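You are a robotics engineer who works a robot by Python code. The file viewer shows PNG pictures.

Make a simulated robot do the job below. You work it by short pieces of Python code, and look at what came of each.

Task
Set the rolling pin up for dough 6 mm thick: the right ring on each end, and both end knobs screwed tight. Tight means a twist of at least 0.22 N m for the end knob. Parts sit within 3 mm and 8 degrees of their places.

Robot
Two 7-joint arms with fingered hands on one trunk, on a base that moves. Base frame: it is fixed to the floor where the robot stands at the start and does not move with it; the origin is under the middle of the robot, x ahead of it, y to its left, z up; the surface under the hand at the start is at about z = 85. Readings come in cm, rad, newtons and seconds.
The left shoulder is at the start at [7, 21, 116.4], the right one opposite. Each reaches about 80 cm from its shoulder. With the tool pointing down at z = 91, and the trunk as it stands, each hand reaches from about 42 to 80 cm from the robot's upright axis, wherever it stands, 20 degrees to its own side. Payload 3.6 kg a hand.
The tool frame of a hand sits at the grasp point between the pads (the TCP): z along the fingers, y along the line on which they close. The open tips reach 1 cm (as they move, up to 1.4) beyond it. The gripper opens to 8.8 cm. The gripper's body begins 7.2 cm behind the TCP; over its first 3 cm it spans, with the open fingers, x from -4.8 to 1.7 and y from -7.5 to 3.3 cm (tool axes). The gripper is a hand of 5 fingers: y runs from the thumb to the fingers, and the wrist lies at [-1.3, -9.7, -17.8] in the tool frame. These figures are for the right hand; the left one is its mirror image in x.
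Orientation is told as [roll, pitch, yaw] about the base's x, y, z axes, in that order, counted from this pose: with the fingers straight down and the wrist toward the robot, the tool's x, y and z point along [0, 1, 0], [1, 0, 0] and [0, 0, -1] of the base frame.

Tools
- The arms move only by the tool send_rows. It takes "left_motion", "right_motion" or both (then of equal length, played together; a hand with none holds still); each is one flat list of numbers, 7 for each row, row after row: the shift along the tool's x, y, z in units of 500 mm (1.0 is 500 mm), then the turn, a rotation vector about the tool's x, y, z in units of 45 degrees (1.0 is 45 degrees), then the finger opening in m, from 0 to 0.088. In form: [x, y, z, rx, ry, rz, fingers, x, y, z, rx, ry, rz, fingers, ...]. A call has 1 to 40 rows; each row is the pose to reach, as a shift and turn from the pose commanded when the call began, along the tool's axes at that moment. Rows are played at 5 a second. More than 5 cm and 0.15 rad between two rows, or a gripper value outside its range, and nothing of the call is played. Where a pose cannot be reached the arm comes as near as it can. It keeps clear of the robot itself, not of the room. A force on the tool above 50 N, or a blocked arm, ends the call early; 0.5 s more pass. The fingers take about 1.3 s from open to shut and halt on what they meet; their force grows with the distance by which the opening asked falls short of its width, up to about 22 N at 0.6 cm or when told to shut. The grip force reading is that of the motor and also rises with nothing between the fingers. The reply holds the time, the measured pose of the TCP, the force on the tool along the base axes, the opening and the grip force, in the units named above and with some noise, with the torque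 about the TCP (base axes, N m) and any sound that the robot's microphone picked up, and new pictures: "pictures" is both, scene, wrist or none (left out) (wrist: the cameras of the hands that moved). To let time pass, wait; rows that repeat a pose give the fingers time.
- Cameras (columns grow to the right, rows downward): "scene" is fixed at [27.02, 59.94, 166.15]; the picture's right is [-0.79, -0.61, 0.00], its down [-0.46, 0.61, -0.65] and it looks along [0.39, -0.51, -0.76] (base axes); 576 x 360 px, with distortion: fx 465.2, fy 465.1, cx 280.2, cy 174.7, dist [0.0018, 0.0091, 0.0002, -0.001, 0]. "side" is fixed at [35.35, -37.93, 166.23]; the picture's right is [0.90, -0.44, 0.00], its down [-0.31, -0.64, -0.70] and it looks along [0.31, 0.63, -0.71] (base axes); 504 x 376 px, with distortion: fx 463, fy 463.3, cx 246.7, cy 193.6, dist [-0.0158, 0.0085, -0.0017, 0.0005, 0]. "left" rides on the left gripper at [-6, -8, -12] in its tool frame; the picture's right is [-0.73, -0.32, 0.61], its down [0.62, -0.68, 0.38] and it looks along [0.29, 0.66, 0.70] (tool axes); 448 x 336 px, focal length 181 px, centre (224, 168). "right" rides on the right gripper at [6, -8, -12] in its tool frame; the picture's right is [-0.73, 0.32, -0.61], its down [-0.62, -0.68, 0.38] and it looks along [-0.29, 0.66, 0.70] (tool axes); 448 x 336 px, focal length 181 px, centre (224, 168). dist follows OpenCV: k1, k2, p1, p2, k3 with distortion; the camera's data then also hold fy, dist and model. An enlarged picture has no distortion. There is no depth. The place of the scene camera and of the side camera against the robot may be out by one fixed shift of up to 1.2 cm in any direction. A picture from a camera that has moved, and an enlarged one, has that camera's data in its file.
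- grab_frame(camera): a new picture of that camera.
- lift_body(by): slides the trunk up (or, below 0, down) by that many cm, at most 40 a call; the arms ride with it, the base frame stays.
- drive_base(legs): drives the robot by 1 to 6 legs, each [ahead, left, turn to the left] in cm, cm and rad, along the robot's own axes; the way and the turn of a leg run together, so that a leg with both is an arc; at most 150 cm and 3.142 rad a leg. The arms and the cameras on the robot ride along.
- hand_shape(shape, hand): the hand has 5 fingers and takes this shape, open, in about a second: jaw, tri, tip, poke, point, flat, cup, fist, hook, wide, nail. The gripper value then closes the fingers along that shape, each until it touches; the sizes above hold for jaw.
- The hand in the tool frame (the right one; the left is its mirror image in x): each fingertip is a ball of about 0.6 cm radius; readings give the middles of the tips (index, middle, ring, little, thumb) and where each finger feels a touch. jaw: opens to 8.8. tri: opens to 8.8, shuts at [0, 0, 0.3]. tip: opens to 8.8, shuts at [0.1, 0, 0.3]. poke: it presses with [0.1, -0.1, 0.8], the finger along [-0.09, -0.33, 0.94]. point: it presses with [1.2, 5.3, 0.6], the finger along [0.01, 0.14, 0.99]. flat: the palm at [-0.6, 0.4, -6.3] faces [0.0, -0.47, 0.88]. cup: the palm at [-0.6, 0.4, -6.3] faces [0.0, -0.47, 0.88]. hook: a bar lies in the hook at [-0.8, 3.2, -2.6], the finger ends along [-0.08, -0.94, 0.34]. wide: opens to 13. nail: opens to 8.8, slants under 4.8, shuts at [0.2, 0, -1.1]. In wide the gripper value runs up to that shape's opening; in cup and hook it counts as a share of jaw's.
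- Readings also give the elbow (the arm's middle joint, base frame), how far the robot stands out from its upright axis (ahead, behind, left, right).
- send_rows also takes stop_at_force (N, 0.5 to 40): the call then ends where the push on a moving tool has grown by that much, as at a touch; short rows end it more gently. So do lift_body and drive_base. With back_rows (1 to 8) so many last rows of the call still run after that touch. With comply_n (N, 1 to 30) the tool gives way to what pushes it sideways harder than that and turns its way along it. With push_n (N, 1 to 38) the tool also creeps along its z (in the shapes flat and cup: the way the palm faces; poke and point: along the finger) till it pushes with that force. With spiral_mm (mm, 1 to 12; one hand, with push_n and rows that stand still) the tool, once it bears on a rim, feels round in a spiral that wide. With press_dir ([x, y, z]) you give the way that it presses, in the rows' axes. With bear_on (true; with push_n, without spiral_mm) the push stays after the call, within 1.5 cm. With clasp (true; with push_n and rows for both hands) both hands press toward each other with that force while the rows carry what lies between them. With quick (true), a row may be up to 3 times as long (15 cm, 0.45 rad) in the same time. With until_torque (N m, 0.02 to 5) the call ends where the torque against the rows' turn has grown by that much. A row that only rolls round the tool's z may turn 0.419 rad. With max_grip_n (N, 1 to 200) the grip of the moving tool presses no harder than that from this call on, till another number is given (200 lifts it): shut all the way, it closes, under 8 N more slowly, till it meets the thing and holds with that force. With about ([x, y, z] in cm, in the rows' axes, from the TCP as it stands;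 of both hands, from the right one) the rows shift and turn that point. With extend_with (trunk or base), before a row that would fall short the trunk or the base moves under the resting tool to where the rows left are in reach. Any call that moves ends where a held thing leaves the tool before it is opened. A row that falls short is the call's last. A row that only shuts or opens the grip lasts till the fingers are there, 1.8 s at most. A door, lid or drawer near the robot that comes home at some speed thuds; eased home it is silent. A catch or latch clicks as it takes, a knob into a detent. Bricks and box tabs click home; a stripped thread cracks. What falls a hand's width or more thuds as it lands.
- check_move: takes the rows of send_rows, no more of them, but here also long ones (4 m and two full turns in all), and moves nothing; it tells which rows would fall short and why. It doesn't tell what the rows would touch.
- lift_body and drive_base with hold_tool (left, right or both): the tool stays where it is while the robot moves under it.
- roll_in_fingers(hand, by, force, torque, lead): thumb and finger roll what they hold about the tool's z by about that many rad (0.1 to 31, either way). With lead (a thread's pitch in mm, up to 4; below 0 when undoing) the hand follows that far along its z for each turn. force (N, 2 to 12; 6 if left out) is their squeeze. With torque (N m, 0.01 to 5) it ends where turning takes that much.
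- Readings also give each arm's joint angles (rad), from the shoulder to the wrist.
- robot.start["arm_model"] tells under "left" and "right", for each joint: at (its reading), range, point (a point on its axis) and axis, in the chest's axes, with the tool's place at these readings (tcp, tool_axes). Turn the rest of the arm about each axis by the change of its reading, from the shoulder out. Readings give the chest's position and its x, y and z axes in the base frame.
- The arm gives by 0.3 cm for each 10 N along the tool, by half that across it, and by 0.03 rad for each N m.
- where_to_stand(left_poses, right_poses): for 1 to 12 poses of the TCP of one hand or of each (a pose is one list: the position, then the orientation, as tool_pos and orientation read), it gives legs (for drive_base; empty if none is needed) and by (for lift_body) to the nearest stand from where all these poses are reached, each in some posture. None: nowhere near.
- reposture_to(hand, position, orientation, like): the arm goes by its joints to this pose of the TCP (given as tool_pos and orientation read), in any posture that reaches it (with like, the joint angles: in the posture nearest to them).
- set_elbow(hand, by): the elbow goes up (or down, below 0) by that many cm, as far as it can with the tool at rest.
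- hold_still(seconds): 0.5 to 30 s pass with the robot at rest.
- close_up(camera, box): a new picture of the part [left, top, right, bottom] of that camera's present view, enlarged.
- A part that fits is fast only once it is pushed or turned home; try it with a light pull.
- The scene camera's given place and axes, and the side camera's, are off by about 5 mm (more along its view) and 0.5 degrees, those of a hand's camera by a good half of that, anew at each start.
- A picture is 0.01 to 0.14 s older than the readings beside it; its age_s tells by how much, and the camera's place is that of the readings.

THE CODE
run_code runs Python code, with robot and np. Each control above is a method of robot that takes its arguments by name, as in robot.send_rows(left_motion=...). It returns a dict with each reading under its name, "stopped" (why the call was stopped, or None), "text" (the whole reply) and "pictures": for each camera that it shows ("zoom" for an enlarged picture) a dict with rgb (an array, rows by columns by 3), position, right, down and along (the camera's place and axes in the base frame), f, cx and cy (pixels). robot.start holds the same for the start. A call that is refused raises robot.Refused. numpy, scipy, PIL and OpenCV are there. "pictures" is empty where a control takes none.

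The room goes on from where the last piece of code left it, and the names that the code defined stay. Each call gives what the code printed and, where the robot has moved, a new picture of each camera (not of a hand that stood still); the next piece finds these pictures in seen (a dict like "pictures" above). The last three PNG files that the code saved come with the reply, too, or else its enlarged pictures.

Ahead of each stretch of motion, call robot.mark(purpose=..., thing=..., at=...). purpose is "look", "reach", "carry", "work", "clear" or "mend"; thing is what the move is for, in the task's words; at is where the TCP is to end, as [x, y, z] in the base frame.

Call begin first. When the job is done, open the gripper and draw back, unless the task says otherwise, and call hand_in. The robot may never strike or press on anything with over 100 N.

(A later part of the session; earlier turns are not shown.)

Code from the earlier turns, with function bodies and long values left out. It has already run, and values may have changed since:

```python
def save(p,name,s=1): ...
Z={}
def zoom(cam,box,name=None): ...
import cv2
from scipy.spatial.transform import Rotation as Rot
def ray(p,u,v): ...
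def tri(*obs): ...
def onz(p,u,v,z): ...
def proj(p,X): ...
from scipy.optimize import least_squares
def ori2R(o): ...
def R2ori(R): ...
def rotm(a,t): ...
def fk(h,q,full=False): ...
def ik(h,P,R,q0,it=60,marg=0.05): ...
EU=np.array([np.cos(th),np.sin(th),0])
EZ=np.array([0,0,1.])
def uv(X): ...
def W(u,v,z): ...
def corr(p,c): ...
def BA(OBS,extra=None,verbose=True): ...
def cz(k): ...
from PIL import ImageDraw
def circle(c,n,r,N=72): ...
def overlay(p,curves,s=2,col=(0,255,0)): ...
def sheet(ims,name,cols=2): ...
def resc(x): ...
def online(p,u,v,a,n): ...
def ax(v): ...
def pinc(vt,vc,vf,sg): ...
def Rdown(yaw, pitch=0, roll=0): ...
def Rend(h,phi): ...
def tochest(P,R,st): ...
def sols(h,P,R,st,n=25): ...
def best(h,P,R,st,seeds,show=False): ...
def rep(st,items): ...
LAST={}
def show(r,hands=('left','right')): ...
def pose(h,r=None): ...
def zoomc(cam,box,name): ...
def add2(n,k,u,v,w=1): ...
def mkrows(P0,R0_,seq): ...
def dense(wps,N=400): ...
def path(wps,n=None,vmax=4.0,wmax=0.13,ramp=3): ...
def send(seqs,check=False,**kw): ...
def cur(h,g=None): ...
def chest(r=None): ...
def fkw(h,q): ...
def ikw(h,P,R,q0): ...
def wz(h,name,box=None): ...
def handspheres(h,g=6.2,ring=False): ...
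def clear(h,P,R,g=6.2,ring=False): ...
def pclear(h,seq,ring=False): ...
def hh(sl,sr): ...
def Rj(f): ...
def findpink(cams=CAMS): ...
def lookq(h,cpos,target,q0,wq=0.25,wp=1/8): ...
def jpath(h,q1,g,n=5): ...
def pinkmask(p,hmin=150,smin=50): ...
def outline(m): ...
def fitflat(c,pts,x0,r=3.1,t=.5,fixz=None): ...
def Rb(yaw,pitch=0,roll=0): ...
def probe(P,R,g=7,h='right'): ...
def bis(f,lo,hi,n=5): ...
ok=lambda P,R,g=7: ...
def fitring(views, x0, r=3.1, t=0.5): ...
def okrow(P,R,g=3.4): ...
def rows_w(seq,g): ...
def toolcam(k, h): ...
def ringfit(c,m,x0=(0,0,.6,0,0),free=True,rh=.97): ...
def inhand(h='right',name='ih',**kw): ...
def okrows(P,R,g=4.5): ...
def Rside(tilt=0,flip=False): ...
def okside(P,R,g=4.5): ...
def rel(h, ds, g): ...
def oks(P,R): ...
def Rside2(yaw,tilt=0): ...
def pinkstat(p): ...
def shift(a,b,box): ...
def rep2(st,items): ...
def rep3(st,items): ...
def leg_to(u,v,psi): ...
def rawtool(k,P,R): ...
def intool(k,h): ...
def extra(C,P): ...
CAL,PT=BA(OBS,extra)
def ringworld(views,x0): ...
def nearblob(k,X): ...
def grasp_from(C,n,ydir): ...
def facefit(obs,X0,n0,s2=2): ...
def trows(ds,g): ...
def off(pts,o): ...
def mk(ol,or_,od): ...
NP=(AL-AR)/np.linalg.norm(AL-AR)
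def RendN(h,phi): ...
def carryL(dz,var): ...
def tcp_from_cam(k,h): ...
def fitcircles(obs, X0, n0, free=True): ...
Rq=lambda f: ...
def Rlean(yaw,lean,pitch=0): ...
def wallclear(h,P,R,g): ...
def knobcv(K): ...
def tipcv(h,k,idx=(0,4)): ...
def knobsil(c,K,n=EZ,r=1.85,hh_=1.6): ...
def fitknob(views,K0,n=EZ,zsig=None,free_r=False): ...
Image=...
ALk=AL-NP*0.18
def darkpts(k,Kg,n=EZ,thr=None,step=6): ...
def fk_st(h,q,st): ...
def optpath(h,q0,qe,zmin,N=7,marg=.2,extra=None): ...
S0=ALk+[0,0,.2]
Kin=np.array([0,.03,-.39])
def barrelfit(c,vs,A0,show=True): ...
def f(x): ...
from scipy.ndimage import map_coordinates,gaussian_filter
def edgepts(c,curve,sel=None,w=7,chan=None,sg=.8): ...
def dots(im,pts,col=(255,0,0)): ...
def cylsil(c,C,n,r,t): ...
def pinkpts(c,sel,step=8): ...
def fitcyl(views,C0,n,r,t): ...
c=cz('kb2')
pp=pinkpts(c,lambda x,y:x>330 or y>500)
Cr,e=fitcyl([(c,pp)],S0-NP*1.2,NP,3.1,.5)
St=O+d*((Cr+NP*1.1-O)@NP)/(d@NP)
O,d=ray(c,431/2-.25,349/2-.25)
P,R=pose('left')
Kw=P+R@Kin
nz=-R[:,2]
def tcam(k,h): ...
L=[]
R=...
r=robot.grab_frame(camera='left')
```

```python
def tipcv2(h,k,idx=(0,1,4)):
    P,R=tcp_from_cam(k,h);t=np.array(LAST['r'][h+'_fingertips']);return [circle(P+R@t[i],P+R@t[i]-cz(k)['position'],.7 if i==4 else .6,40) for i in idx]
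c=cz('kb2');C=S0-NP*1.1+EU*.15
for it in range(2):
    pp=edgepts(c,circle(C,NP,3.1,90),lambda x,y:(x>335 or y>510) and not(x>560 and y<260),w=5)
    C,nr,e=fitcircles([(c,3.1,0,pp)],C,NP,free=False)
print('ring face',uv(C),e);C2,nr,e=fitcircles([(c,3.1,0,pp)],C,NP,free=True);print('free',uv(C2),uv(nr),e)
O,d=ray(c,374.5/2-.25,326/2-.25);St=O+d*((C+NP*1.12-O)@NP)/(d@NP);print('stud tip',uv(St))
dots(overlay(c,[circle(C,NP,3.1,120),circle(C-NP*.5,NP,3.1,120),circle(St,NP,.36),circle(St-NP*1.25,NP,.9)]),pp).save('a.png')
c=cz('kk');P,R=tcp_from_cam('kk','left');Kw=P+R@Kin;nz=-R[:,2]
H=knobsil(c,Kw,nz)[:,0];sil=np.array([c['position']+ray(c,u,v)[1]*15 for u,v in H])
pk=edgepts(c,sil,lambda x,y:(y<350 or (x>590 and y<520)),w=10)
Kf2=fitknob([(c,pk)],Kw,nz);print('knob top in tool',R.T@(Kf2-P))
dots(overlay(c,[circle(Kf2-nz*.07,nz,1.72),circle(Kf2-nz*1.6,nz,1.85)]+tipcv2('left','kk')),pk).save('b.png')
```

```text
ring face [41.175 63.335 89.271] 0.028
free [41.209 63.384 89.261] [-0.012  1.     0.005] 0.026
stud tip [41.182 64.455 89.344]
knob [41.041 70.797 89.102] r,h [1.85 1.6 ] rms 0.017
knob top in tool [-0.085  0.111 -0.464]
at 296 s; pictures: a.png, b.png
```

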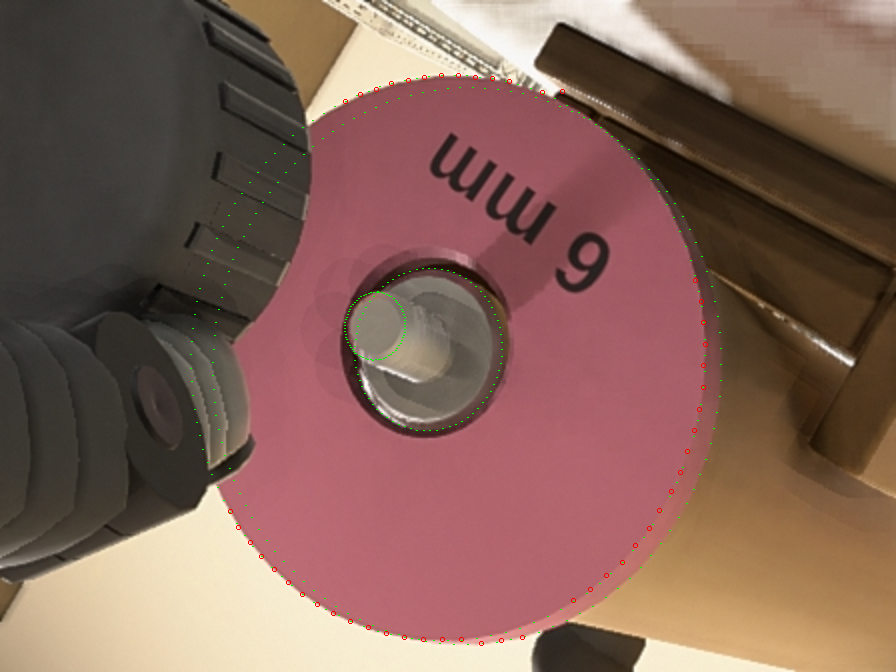

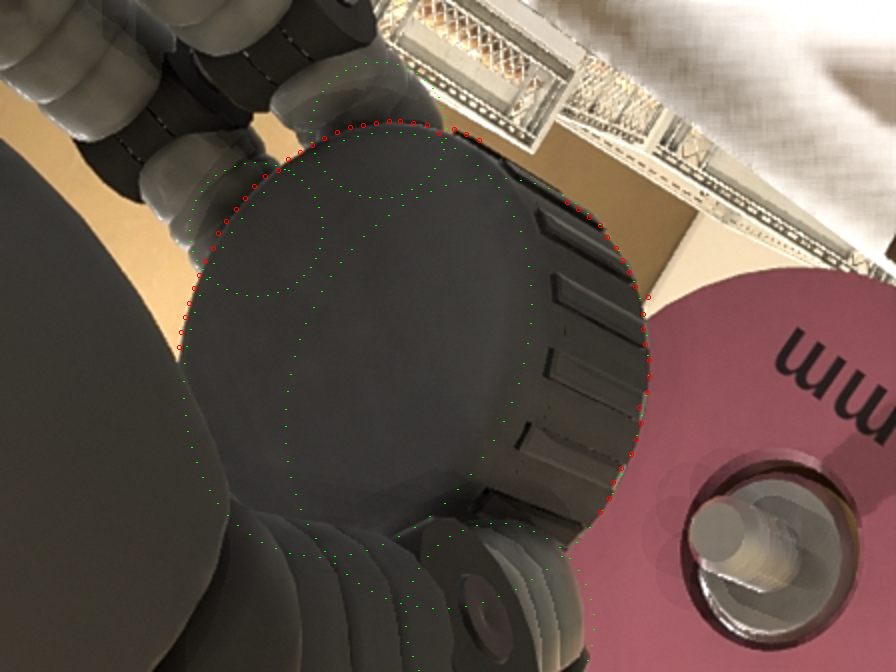

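```python
dl=EU*.19+EZ*.26
ds=[dl*min(1,f*1.8)-NP*3.9*f for f in (.12,.35,.62,.85,.97,1,1)]
robot.mark(purpose='carry',thing='end knob',at=[float(x) for x in ALk+NP*1.0])
r=robot.send_rows(left_motion=rel('left',ds,2.4));show(r)
zoomc('left',[205,165,290,245],'kc');zoomc('side',[178,140,216,180],'kcs');zoomc('scene',[148,288,190,326],'kcc')
P,R=tcp_from_cam('kc','left');print(uv(P))
Kin=np.array([-.06,.08,-.44]);Kw=P+R@Kin;nz=-R[:,2]
cvk=[circle(Kw-nz*.07,nz,1.72),circle(Kw-nz*1.6,nz,1.85),circle(Kw-nz*1.6,nz,.5)]
cv=[circle(St,NP,.36),circle(C,NP,3.1,120),circle(C-NP*.5,NP,3.1,120)]
overlay(cz('kc'),cv+cvk).save('a.png');overlay(cz('kcs'),cv+cvk).save('b.png');overlay(cz('kcc'),cv+cvk).save('c.png')
```

```text
t 298.2 stopped None base [25.44, 47.66, -0.736] chest z 120.5
left uvz [41.29 66.32 89.64] F [ 0.1  0.  -0.5] Tq [-0.03  0.02  0.01] open 3.02 grip 4.5 q [1.178, 1.475, -2.059, 1.848, -0.337, 1.168, -1.152] elbow [ 35.  97. 117.]
right uvz [40.99 45.41 89.65] F [ 0.2  0.1 -0.3] Tq [ 0.01 -0.01  0.02] open 4.08 grip 17.5 q [1.749, 0.117, -2.138, 2.166, -2.293, 1.152, -1.187] elbow [ 33.  20. 124.]
   left_touch [[-0.7, 1.62, 0.3], [0.53, 1.74, 0.3], None, None, [-0.15, -1.68, 0.23]]
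   right_touch [[0.65, 2.5, 0.28], [-0.76, 2.7, 0.3], None, None, [-0.01, -2.37, 0.35]]
   left joints allow a turn about the tool's z of [1.396, -0.349]
[41.312 66.357 89.526]
at 298 s; pictures: scene, left, side, a.png, b.png, c.png
```

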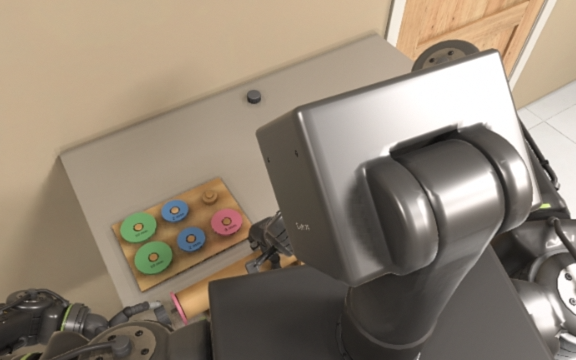

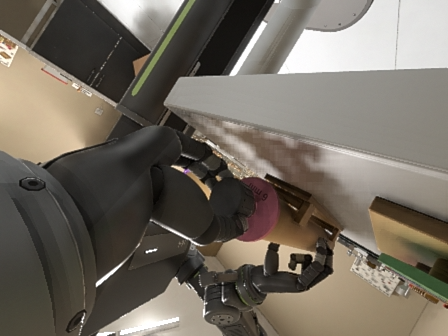

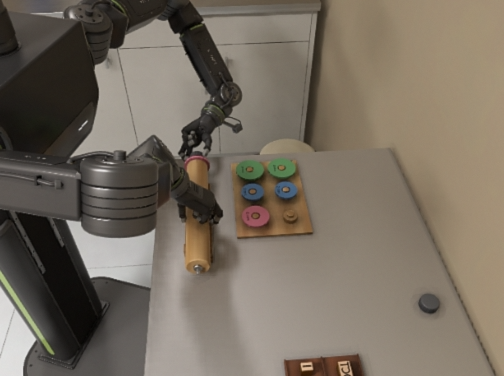

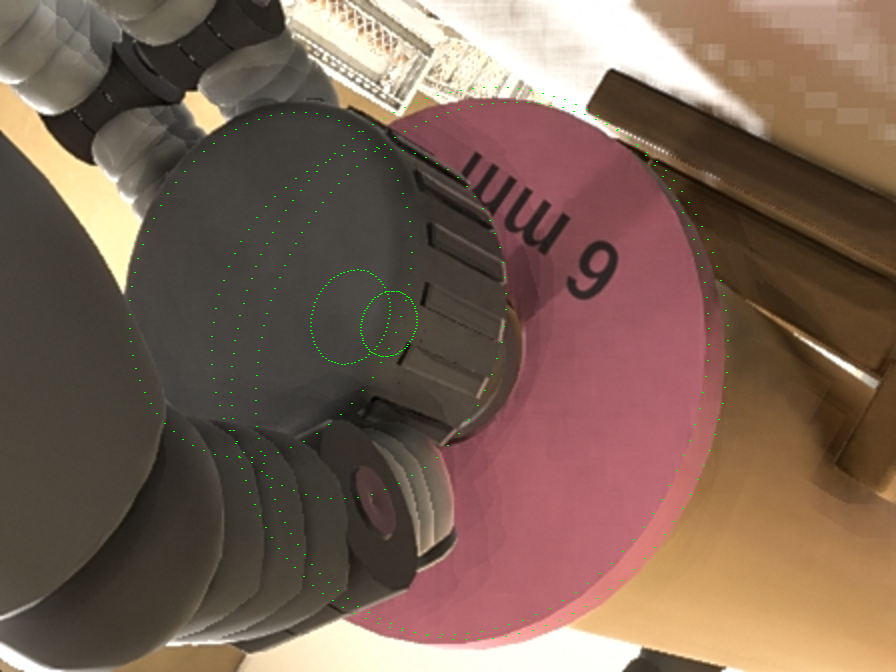

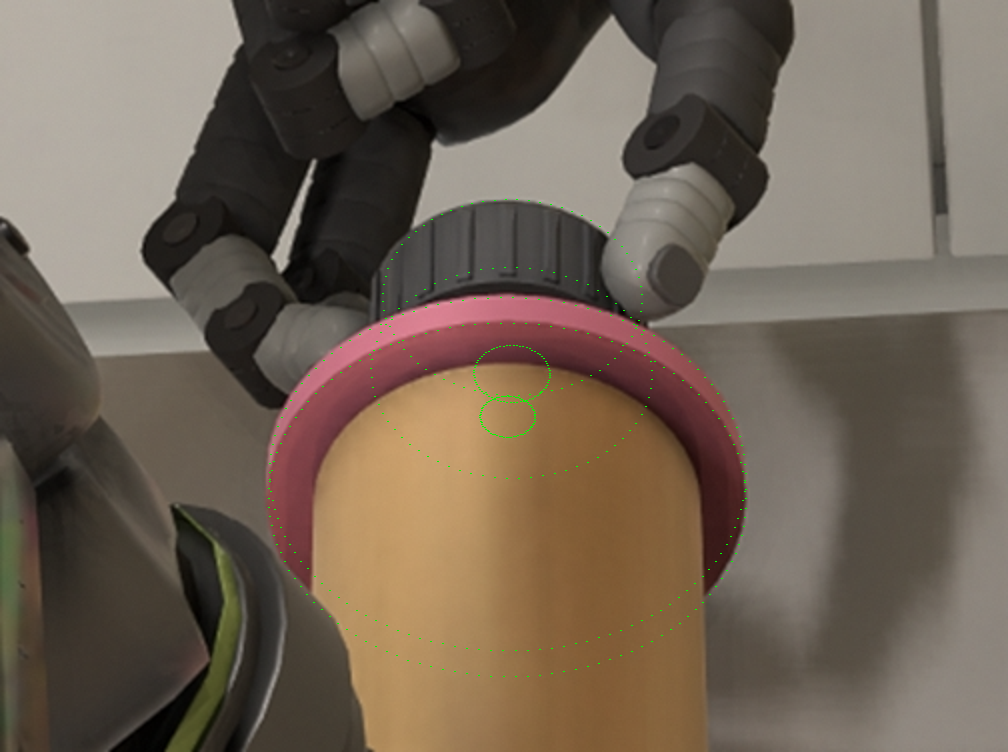

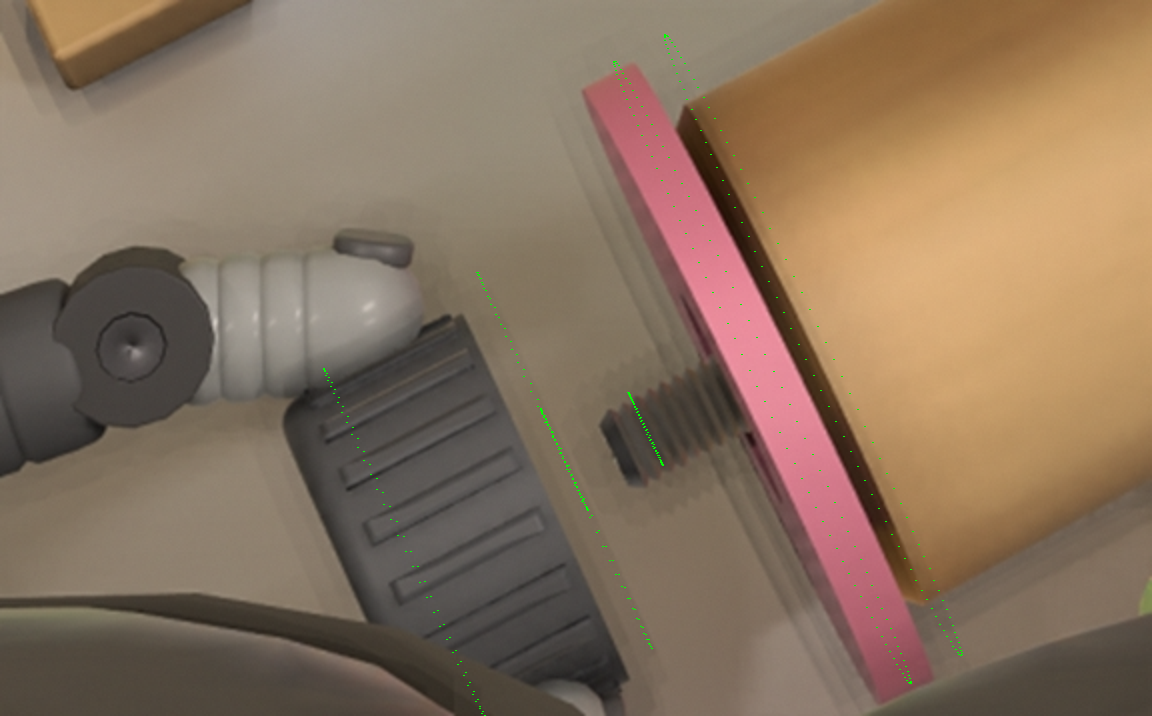

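```python
robot.mark(purpose='work',thing='end knob',at=[float(x) for x in ALk+NP*.9])
ds=[EZ*.03-NP*d for d in np.arange(.15,1.51,.15)]
r=robot.send_rows(left_motion=rel('left',ds,1.8),max_grip_n=11,stop_at_force=2.0);show(r)
zoomc('left',[205,165,290,245],'kd');zoomc('side',[178,140,216,180],'kds');zoomc('scene',[148,288,190,326],'kdc')
P,R=tcp_from_cam('kd','left');print(uv(P))
sheet([Image.fromarray(Z[k]['rgb']) for k in('kcc','kdc','kc','kd')],'kd_sheet.png')
```

```text
t 300.6 stopped None base [25.44, 47.66, -0.736] chest z 120.5
left uvz [41.39 64.91 89.67] F [ 0.2  0.6 -0.3] Tq [ 0.03  0.03 -0.02] open 3.07 grip 8.4 q [1.176, 1.452, -2.049, 1.871, -0.333, 1.127, -1.131] elbow [ 36.  97. 117.]
right uvz [40.99 45.42 89.65] F [ 0.6  0.8 -1. ] Tq [-0.   -0.02  0.02] open 4.08 grip 17.9 q [1.749, 0.117, -2.138, 2.166, -2.293, 1.152, -1.187] elbow [ 33.  20. 124.]
   left_touch [[-0.62, 1.81, 0.3], [0.66, 1.66, 0.3], None, None, [-0.14, -1.68, 0.23]]
   right_touch [[0.67, 2.51, 0.36], [-0.79, 2.53, 0.26], None, None, [0.1, -2.35, 0.3]]
   left joints allow a turn about the tool's z of [1.396, -0.349]
[41.25  64.954 89.635]
at 301 s; pictures: scene, left, side, kd_sheet.png
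```

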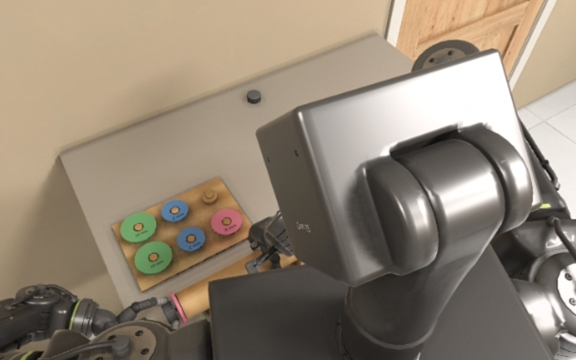

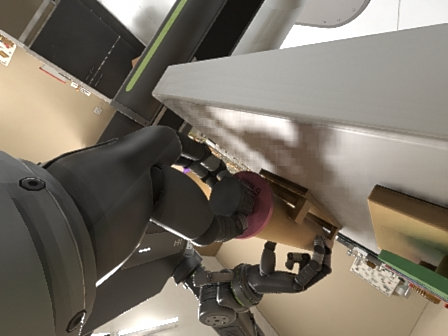

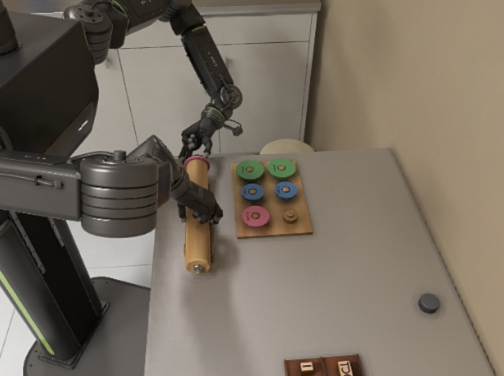

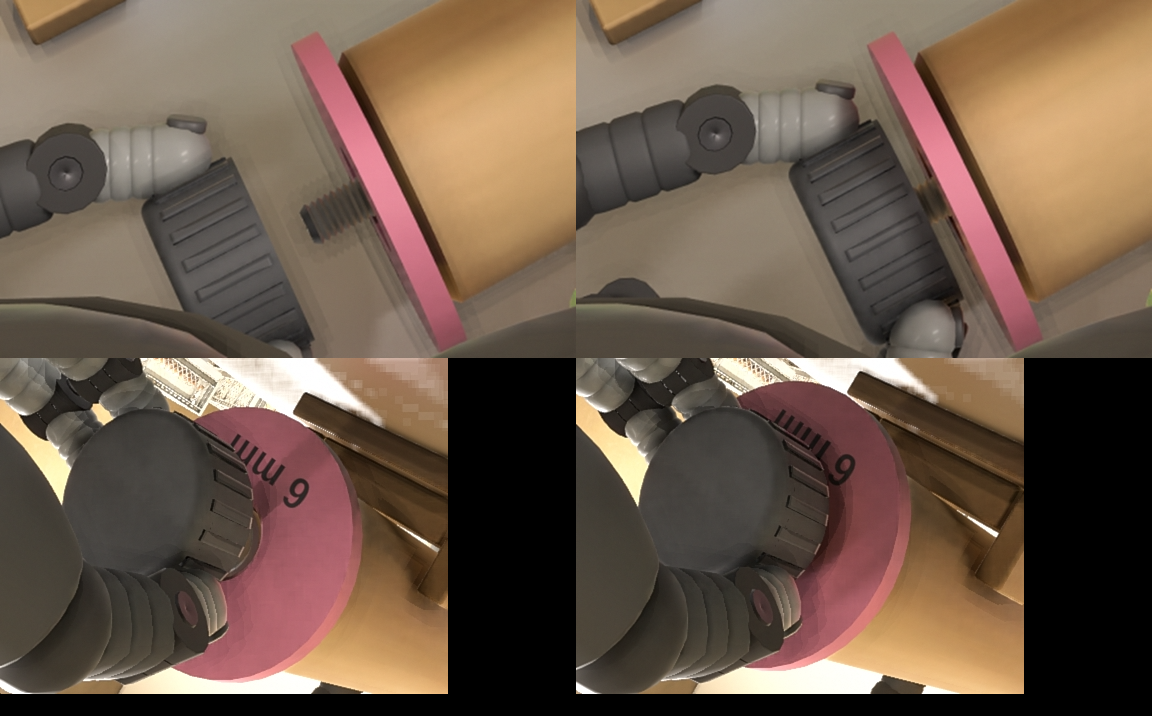

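```python
r=robot.send_rows(left_motion=rel('left',[-NP*d for d in np.arange(.07,.57,.07)],1.8),stop_at_force=2.0);show(r)
zoomc('left',[205,165,290,245],'ke');zoomc('scene',[152,288,190,324],'kec')
P,R=tcp_from_cam('ke','left');print(uv(P))
save(Z['kec'],'a.png',2)
```

```text
t 301.8 stopped stopped in row 3 (left hand): the force on the tool changed by as much as was asked; the commanded pose now lies on the row's line, as far along as the tool got base [25.44, 47.66, -0.736] chest z 120.5
left uvz [41.38 64.92 89.63] F [-0.4  0.2 -0.2] Tq [ 0.01 -0.02 -0.02] open 3.0 grip 9.4 q [1.175, 1.45, -2.047, 1.871, -0.333, 1.127, -1.131] elbow [ 36.  97. 117.]
right uvz [40.99 45.42 89.65] F [ 0.3  0.2 -0.5] Tq [0.01 0.   0.02] open 4.08 grip 17.8 q [1.749, 0.117, -2.138, 2.166, -2.293, 1.152, -1.187] elbow [ 33.  20. 124.]
   left_touch [[-0.53, 1.76, 0.32], [0.73, 1.73, 0.32], None, None, [-0.09, -1.77, 0.23]]
   right_touch [[0.77, 2.58, 0.33], [-0.82, 2.54, 0.3], None, None, [0.01, -2.42, 0.31]]
   left joints allow a turn about the tool's z of [1.396, -0.349]
   stopped in row 3 (left hand) the force on the tool changed by as much as was asked; the commanded pose now lies on the row's line, as far along as the tool got
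[41.236 64.955 89.597]
at 302 s; pictures: scene, side, a.png
```

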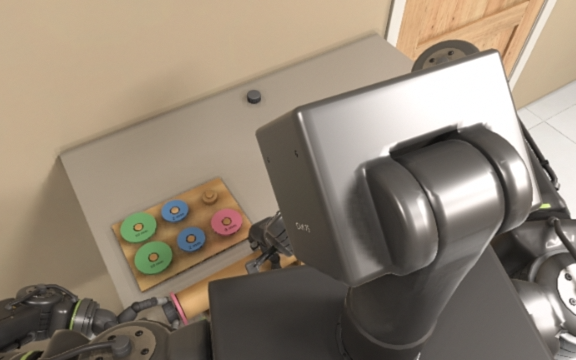

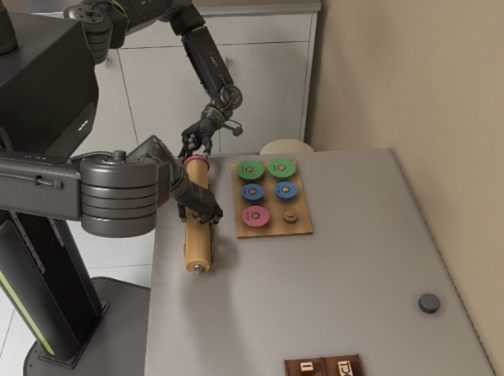

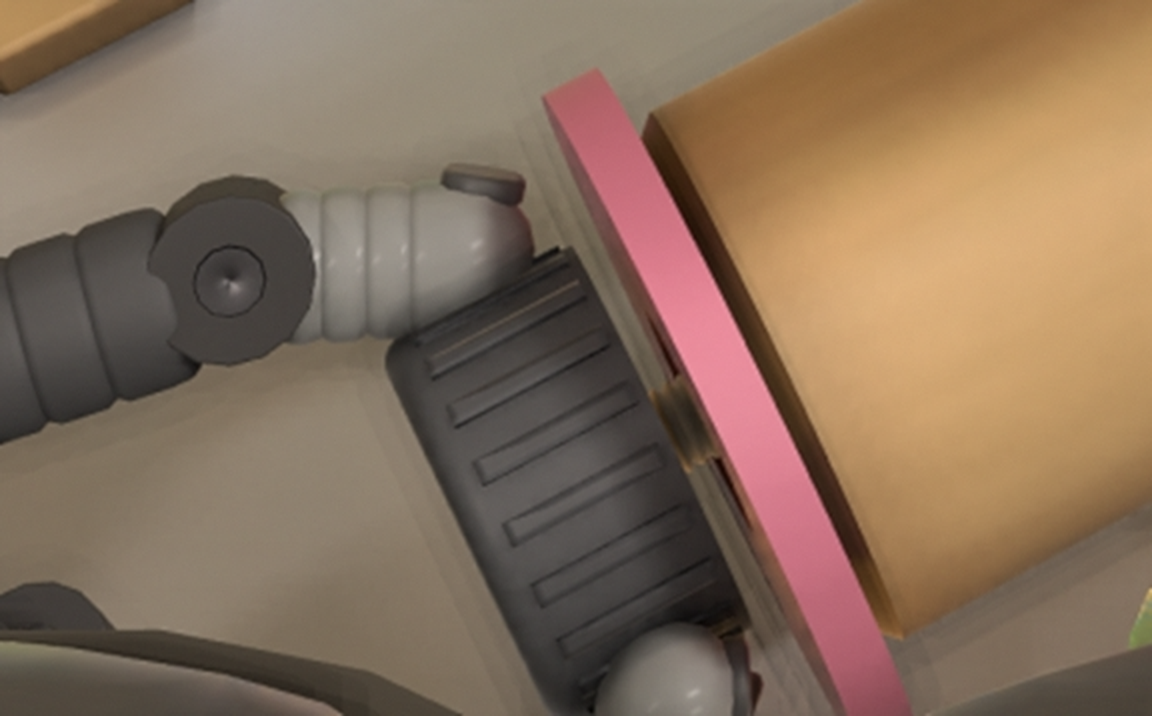

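```python
def turnrows(angs,g,dz=0):
    o=[]
    for a in angs: o+=[0,0,float(dz*a/angs[-1]/50),0,0,float(a/(np.pi/4)),g/100]
    return o
P,R=pose('left')
print([ {k:round(float(v),1) for k,v in clear('left',P,R@Rot.from_euler('z',a).as_matrix(),3).items()}['table'] for a in (0,.3,.6,.95)])
angs=[.02,.1,.25,.42,.6,.77,.9,.96]
print(robot.check_move(left_motion=turnrows(angs,1.8))['text'])
r=robot.send_rows(left_motion=turnrows(angs,1.8),push_n=2.5,about=[-.06,.08,0],until_torque=.15);show(r)
zoomc('left',[205,165,290,245],'kf');zoomc('scene',[152,288,190,324],'kfc')
P,R=tcp_from_cam('kf','left');print(uv(P))
save(Z['kfc'],'a.png',2);save(Z['kf'],'b.png',2)
```

```text
[1.5, 0.9, 0.6, 0.5]
every row is in reach
left fingertips at the last pose, as now bent (base frame): [[62.2, 45.1, 87.5], [60.8, 45.6, 87.8], [62.1, 51.3, 90.4], [61.4, 52.1, 90.6], [62.2, 45.2, 91.7]]
t 304.0 stopped None base [25.44, 47.66, -0.736] chest z 120.54
left uvz [41.23 64.74 89.67] F [-1.5 -0.2  1.2] Tq [0.09 0.11 0.06] open 2.97 grip 11.2 q [1.134, 1.696, -2.032, 2.218, -0.644, 0.469, -1.705] elbow [ 30. 100. 120.]
right uvz [40.97 45.38 89.66] F [-0.5 -1.2  0.5] Tq [ 0.   -0.03 -0.05] open 4.08 grip 17.7 q [1.747, 0.117, -2.138, 2.164, -2.293, 1.152, -1.187] elbow [ 33.  20. 124.]
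   left_touch [[-0.78, 1.78, 0.26], [0.74, 1.72, 0.3], None, None, [-0.1, -1.58, 0.16]]
   right_touch [[0.72, 2.5, 0.3], [-0.78, 2.6, 0.22], None, None, [0.04, -2.44, 0.35]]
   left joints allow a turn about the tool's z of [0.524, -1.396]
[41.14  64.869 89.588]
at 304 s; pictures: scene, left, side, a.png, b.png
```

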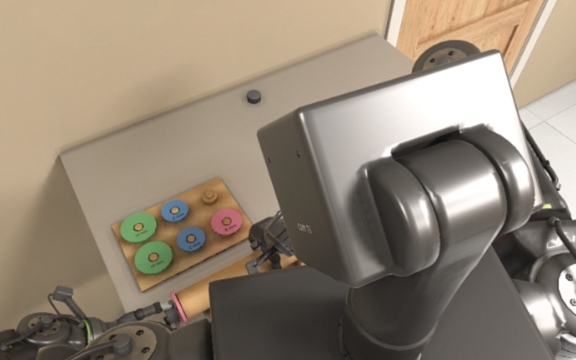

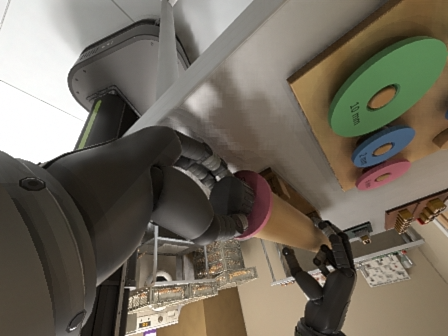

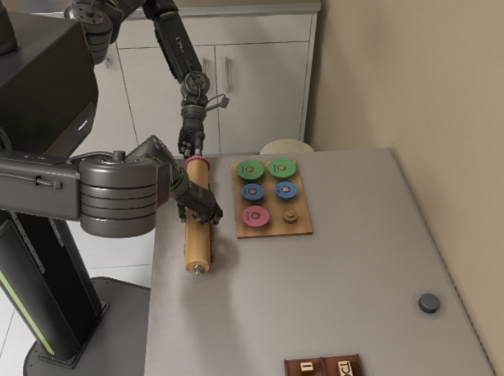

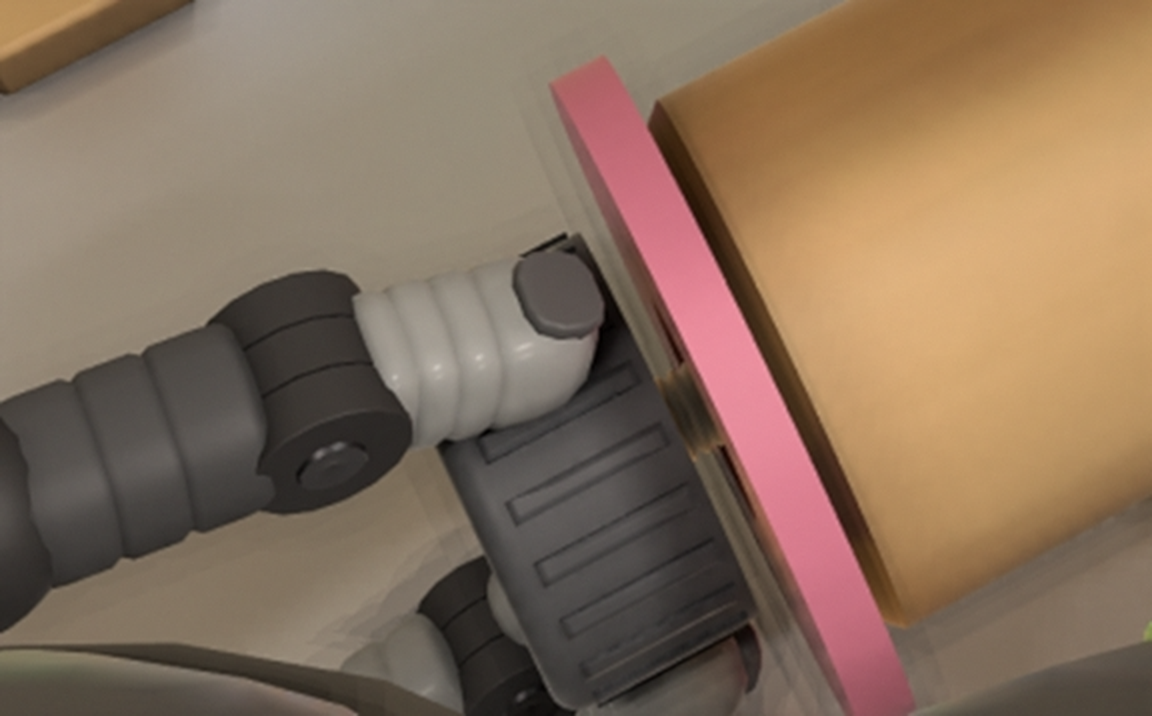

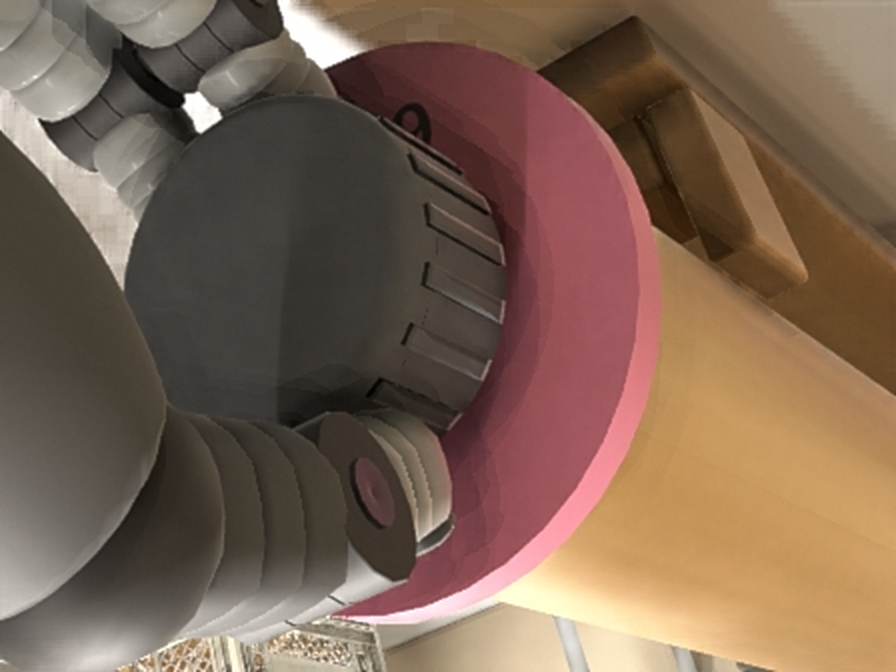

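```python
r=robot.send_rows(left_motion=trows([[0,0,0]]*3,1.8));show(r);print(uv(r['left_mean force']),uv(r['right_mean force']))
zoomc('left',[130,90,270,220],'kg3');zoomc('scene',[115,285,190,345],'kg3c');zoomc('side',[172,115,222,175],'kg3s')
for k,n in (('kg3','a'),('kg3c','b'),('kg3s','c')): save(Z[k],n+'.png',2)
```

```text
t 304.8 stopped None base [25.44, 47.66, -0.736] chest z 120.54
left uvz [41.26 64.74 89.67] F [ 0.4 -0.5  2. ] Tq [0.12 0.05 0.  ] open 2.94 grip 10.7 q [1.134, 1.696, -2.03, 2.218, -0.646, 0.469, -1.703] elbow [ 30. 100. 120.]
right uvz [40.98 45.38 89.66] F [-0.4 -1.4 -0.2] Tq [ 0.    0.   -0.02] open 4.08 grip 17.5 q [1.749, 0.117, -2.138, 2.164, -2.292, 1.152, -1.187] elbow [ 33.  20. 124.]
   left_mean force [-0.25, 0.07, 1.13]
   left_touch [[-0.7, 1.88, 0.26], [0.65, 1.76, 0.25], None, None, [-0.06, -1.7, 0.23]]
   right_mean force [-0.25, -1.42, -0.52]
   right_touch [[0.65, 2.54, 0.35], [-0.86, 2.59, 0.29], None, None, [0.03, -2.42, 0.35]]
   left joints allow a turn about the tool's z of [0.524, -1.396]
[-0.258 -0.025  1.13 ] [ 0.28  -1.414 -0.52 ]
at 305 s; pictures: scene, side, a.png, b.png, c.png
```

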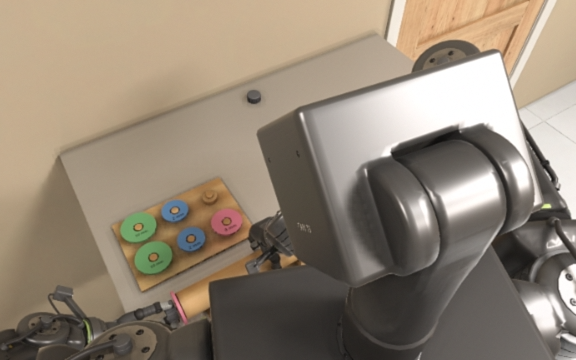

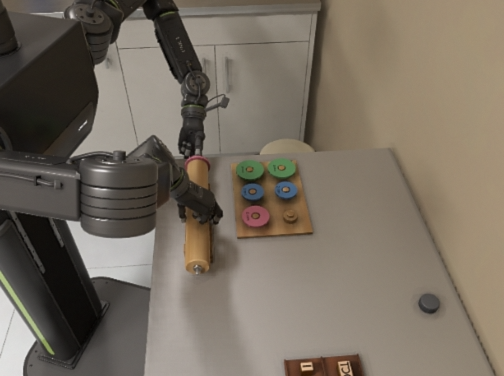

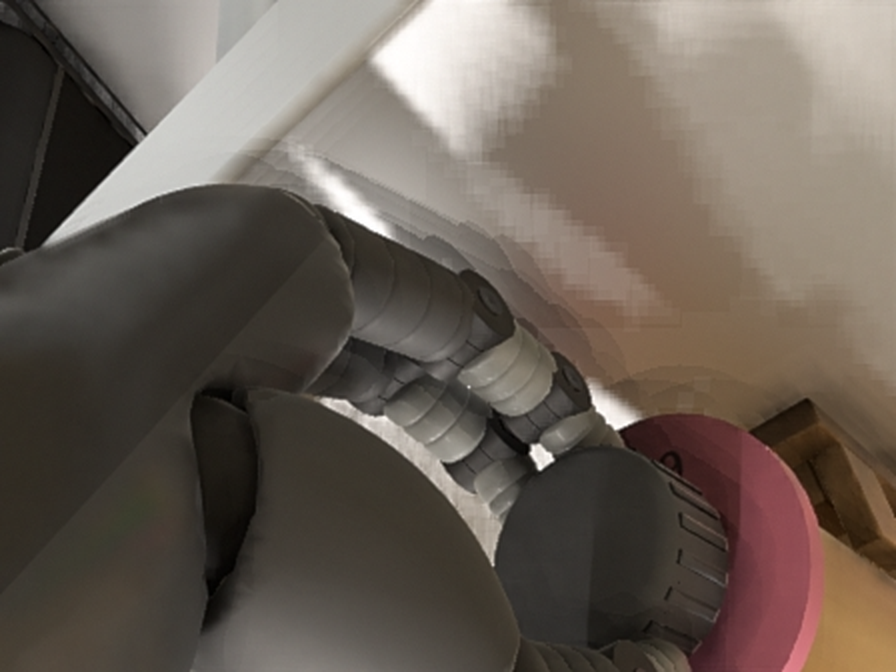

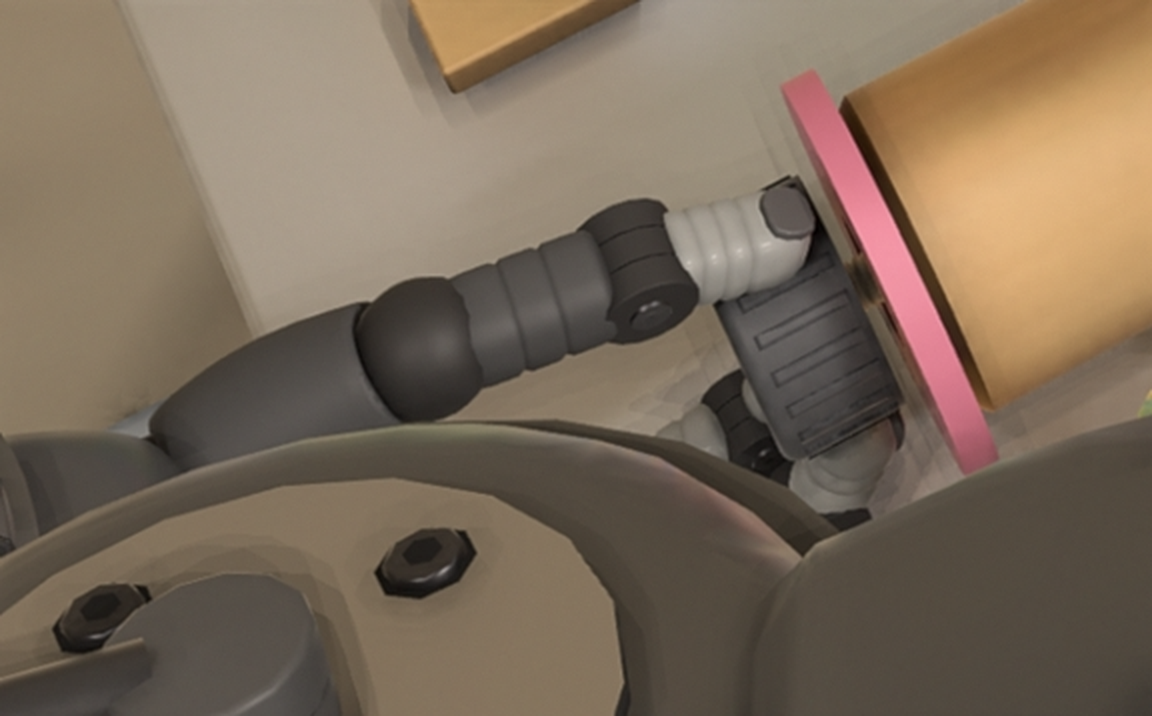

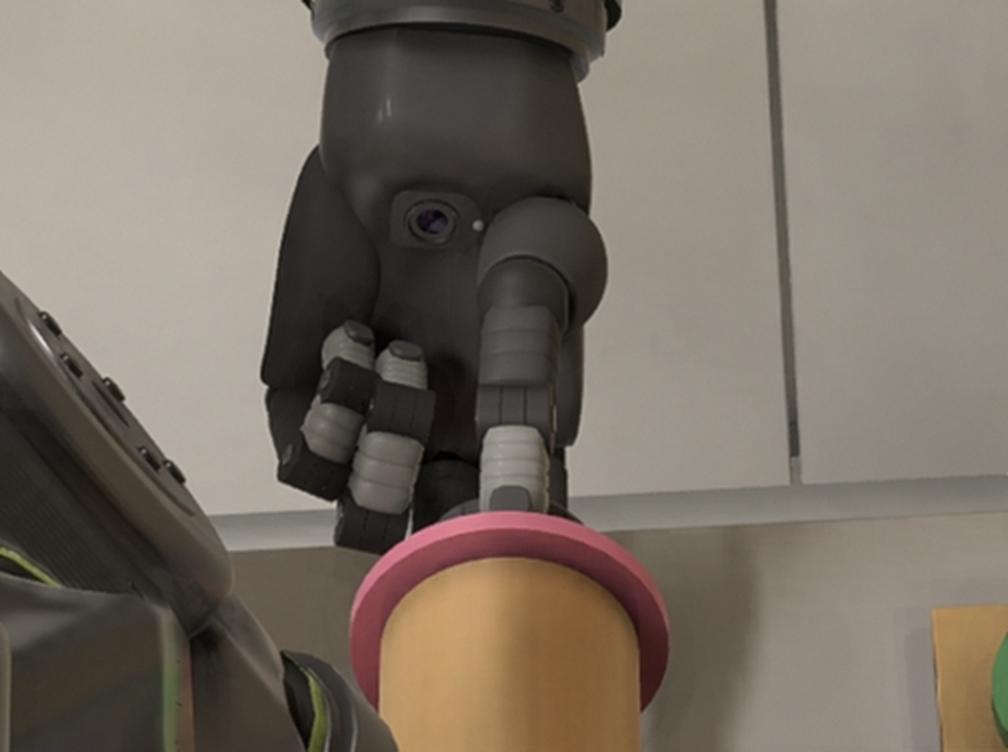

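```python
def toolray(k,h,u,v):
    c=cz(k);P,R=tcp_from_cam(k,h);O,d=ray(c,u/2-.25,v/2-.25);return R.T@(O-P),R.T@d
for nm,(u,v) in dict(PIP=(487,298),DIP=(570,381)).items():
    O,d=toolray('kg3','left',u,v)
    print(nm,[np.round(O+d*(x-O[0])/d[0],2) for x in(-1.3,-1.6,-1.9)])
# side picture of the earlier pose
P,R=tcp_from_cam('kb','left');c=cz('kbs')
for nm,(u,v) in dict(midPIP=(175,148),midDIP=(232,228),midPIPout=(137,165)).items():
    O,d=ray(c,u/2-.25,v/2-.25);O,d=R.T@(O-P),R.T@d
    print(nm,[np.round(O+d*(x-O[0])/d[0],2) for x in(1.2,1.5,1.8)])
P,R=tcp_from_cam('kg3','left');print(uv(P),R[2])
```

```text
PIP [array([-1.3 ,  4.06, -2.31]), array([-1.6 ,  3.28, -2.93]), array([-1.9 ,  2.51, -3.54])]
DIP [array([-1.3 ,  3.02, -0.56]), array([-1.6 ,  2.31, -1.28]), array([-1.9 ,  1.6 , -2.01])]
midPIP [array([ 1.2,  4.5, -3.2]), array([ 1.5 ,  4.3 , -2.76]), array([ 1.8 ,  4.1 , -2.31])]
midDIP [array([ 1.2 ,  3.51, -0.88]), array([ 1.5 ,  3.31, -0.45]), array([ 1.8 ,  3.12, -0.02])]
midPIPout [array([ 1.2 ,  5.12, -3.19]), array([ 1.5 ,  4.91, -2.75]), array([ 1.8 ,  4.71, -2.31])]
[41.172 64.866 89.593] [ 0.16  -0.987 -0.005]
at 305 s; pictures: none, as the robot has not moved
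```

```python
r=robot.send_rows(left_motion=rel('left',[NP*d+EZ*.04 for d in (.08,.16,.24,.32)],1.8),stop_at_force=3.0);show(r)
zoomc('scene',[152,288,190,324],'khc');zoomc('left',[205,165,290,245],'kh');print(uv(tcp_from_cam('kh','left')[0]))
sheet([Image.fromarray(Z[k]['rgb']) for k in('kfc','khc')],'a.png')
```

```text
t 306.5 stopped stopped in row 4 (left hand): the force on the tool changed by as much as was asked; the commanded pose now lies on the row's line, as far along as the tool got base [25.44, 47.66, -0.736] chest z 120.53
left uvz [41.15 64.88 89.73] F [-0.6 -1.5 -1.1] Tq [0.07 0.07 0.  ] open 2.9 grip 11.2 q [1.134, 1.702, -2.03, 2.217, -0.642, 0.475, -1.709] elbow [ 30. 100. 120.]
right uvz [41.09 45.47 89.74] F [0.4 1.4 0.6] Tq [-0.01 -0.04  0.04] open 4.08 grip 17.9 q [1.747, 0.117, -2.138, 2.164, -2.293, 1.152, -1.187] elbow [ 33.  20. 124.]
   left_touch [[-0.7, 1.7, 0.24], [0.57, 1.69, 0.26], None, None, [-0.14, -1.61, 0.25]]
   right_touch [[0.79, 2.56, 0.38], [-0.66, 2.46, 0.22], None, None, [0.05, -2.39, 0.24]]
   left joints allow a turn about the tool's z of [0.524, -1.396]
   stopped in row 4 (left hand) the force on the tool changed by as much as was asked; the commanded pose now lies on the row's line, as far along as the tool got
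[41.104 65.081 89.588]
at 307 s; pictures: scene, side, a.png
```

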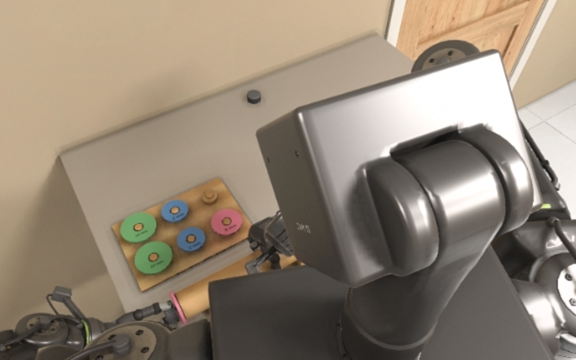

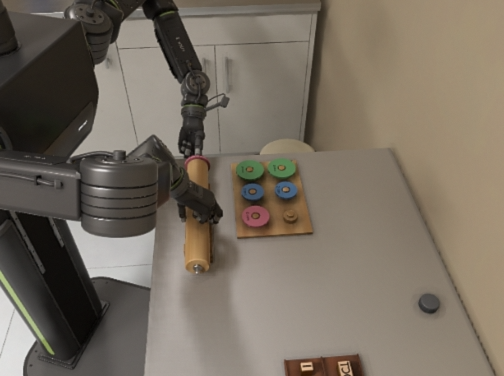

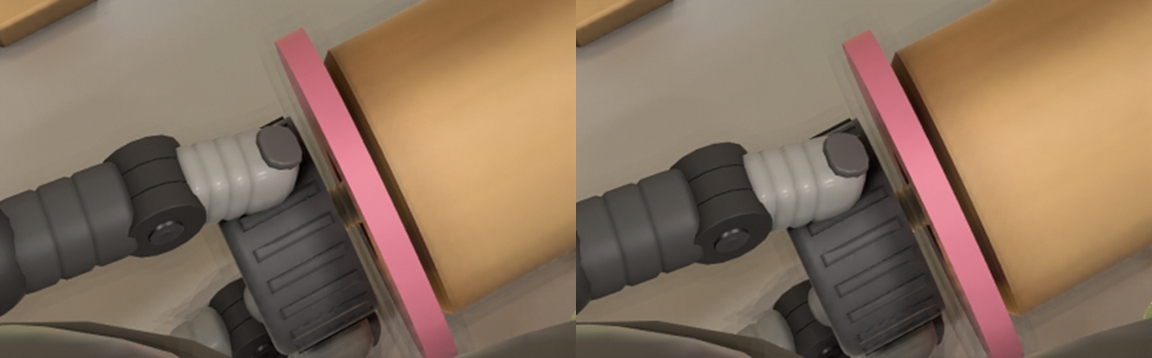

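```python
P0,R0_=pose('left')
def Rphi(R,a): return R@Rot.from_euler('z',a).as_matrix()
R66=RendN('left',66)
Pk=P0.copy()
seq=[(P0+EZ*.08,R0_,3.6),(P0+EZ*.12+NP*.15,R0_,4.0),(P0+EZ*.15+NP*.6,Rphi(R0_,-.1),4.0),(P0+EZ*.15+NP*1.2,Rphi(R0_,-.24),4.1)]
seq+=path([seq[-1],(P0+NP*2.0+EZ*.1,Rphi(R0_,-.6),4.4),(P0+NP*2.6,R66,6.5)],vmax=1,wmax=.14,ramp=1.5)
c=send({'left':seq},check=True);print(len(seq),c['text'])
if 'every row is in reach' in c['text']:
    robot.mark(purpose='reach',thing='end knob',at=[float(x) for x in Pk])
    r=send({'left':seq})
    r=robot.hand_shape(shape='tip',hand='left');show(r);print(r['left_fingertips'])
    zoomc('left',[205,165,295,250],'ki');zoomc('scene',[148,286,190,326],'kic');zoomc('side',[178,140,216,180],'kis')
    for k,n in (('ki','a'),('kic','b'),('kis','c')): save(Z[k],n+'.png',2)
```

```text
11 every row is in reach
left fingertips at the last pose, as now bent (base frame): [[61.3, 48.3, 88.1], [60.8, 48.5, 89.5], [64.4, 53.3, 91.7], [64.3, 53.9, 92.7], [64.5, 47.1, 90.5]]
t 309.9 stopped None base [25.44, 47.66, -0.736] chest z 120.48
left uvz [41.3  67.64 89.67] F [-0.6 -1.2  0.1] Tq [-0.03 -0.06  0.01] open 6.53 grip 0.1 q [1.059, 1.492, -1.944, 1.822, -0.335, 1.218, -1.147] elbow [ 35.  97. 117.]
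   right_touch [[0.69, 2.53, 0.35], [-0.64, 2.54, 0.22], None, None, [-0.03, -2.32, 0.35]]
   left joints allow a turn about the tool's z of [1.571, -0.349]
t 310.8 stopped None base [25.44, 47.66, -0.736] chest z 120.48
left uvz [41.31 67.66 89.67] F [-1.1 -1.1  0.5] Tq [-0.   -0.04 -0.01] open 8.23 grip 0.1 q [1.059, 1.492, -1.944, 1.822, -0.337, 1.218, -1.145] elbow [ 35.  97. 117.]
right uvz [41.08 45.43 89.72] F [-0.2 -0.3  0.7] Tq [ 0.01  0.04 -0.01] open 4.08 grip 18.3 q [1.749, 0.119, -2.138, 2.166, -2.293, 1.15, -1.189] elbow [ 33.  20. 124.]
   right_touch [[0.69, 2.42, 0.27], [-0.78, 2.52, 0.35], None, None, [0.05, -2.36, 0.34]]
[[-0.13, 4.97, 0.21], [0.81, -0.34, -3.59], [2.12, -0.62, -4.65], [3.03, -0.64, -5.18], [-0.01, -5.06, 0.14]]
at 311 s; pictures: scene, left, side, a.png, b.png, c.png
```

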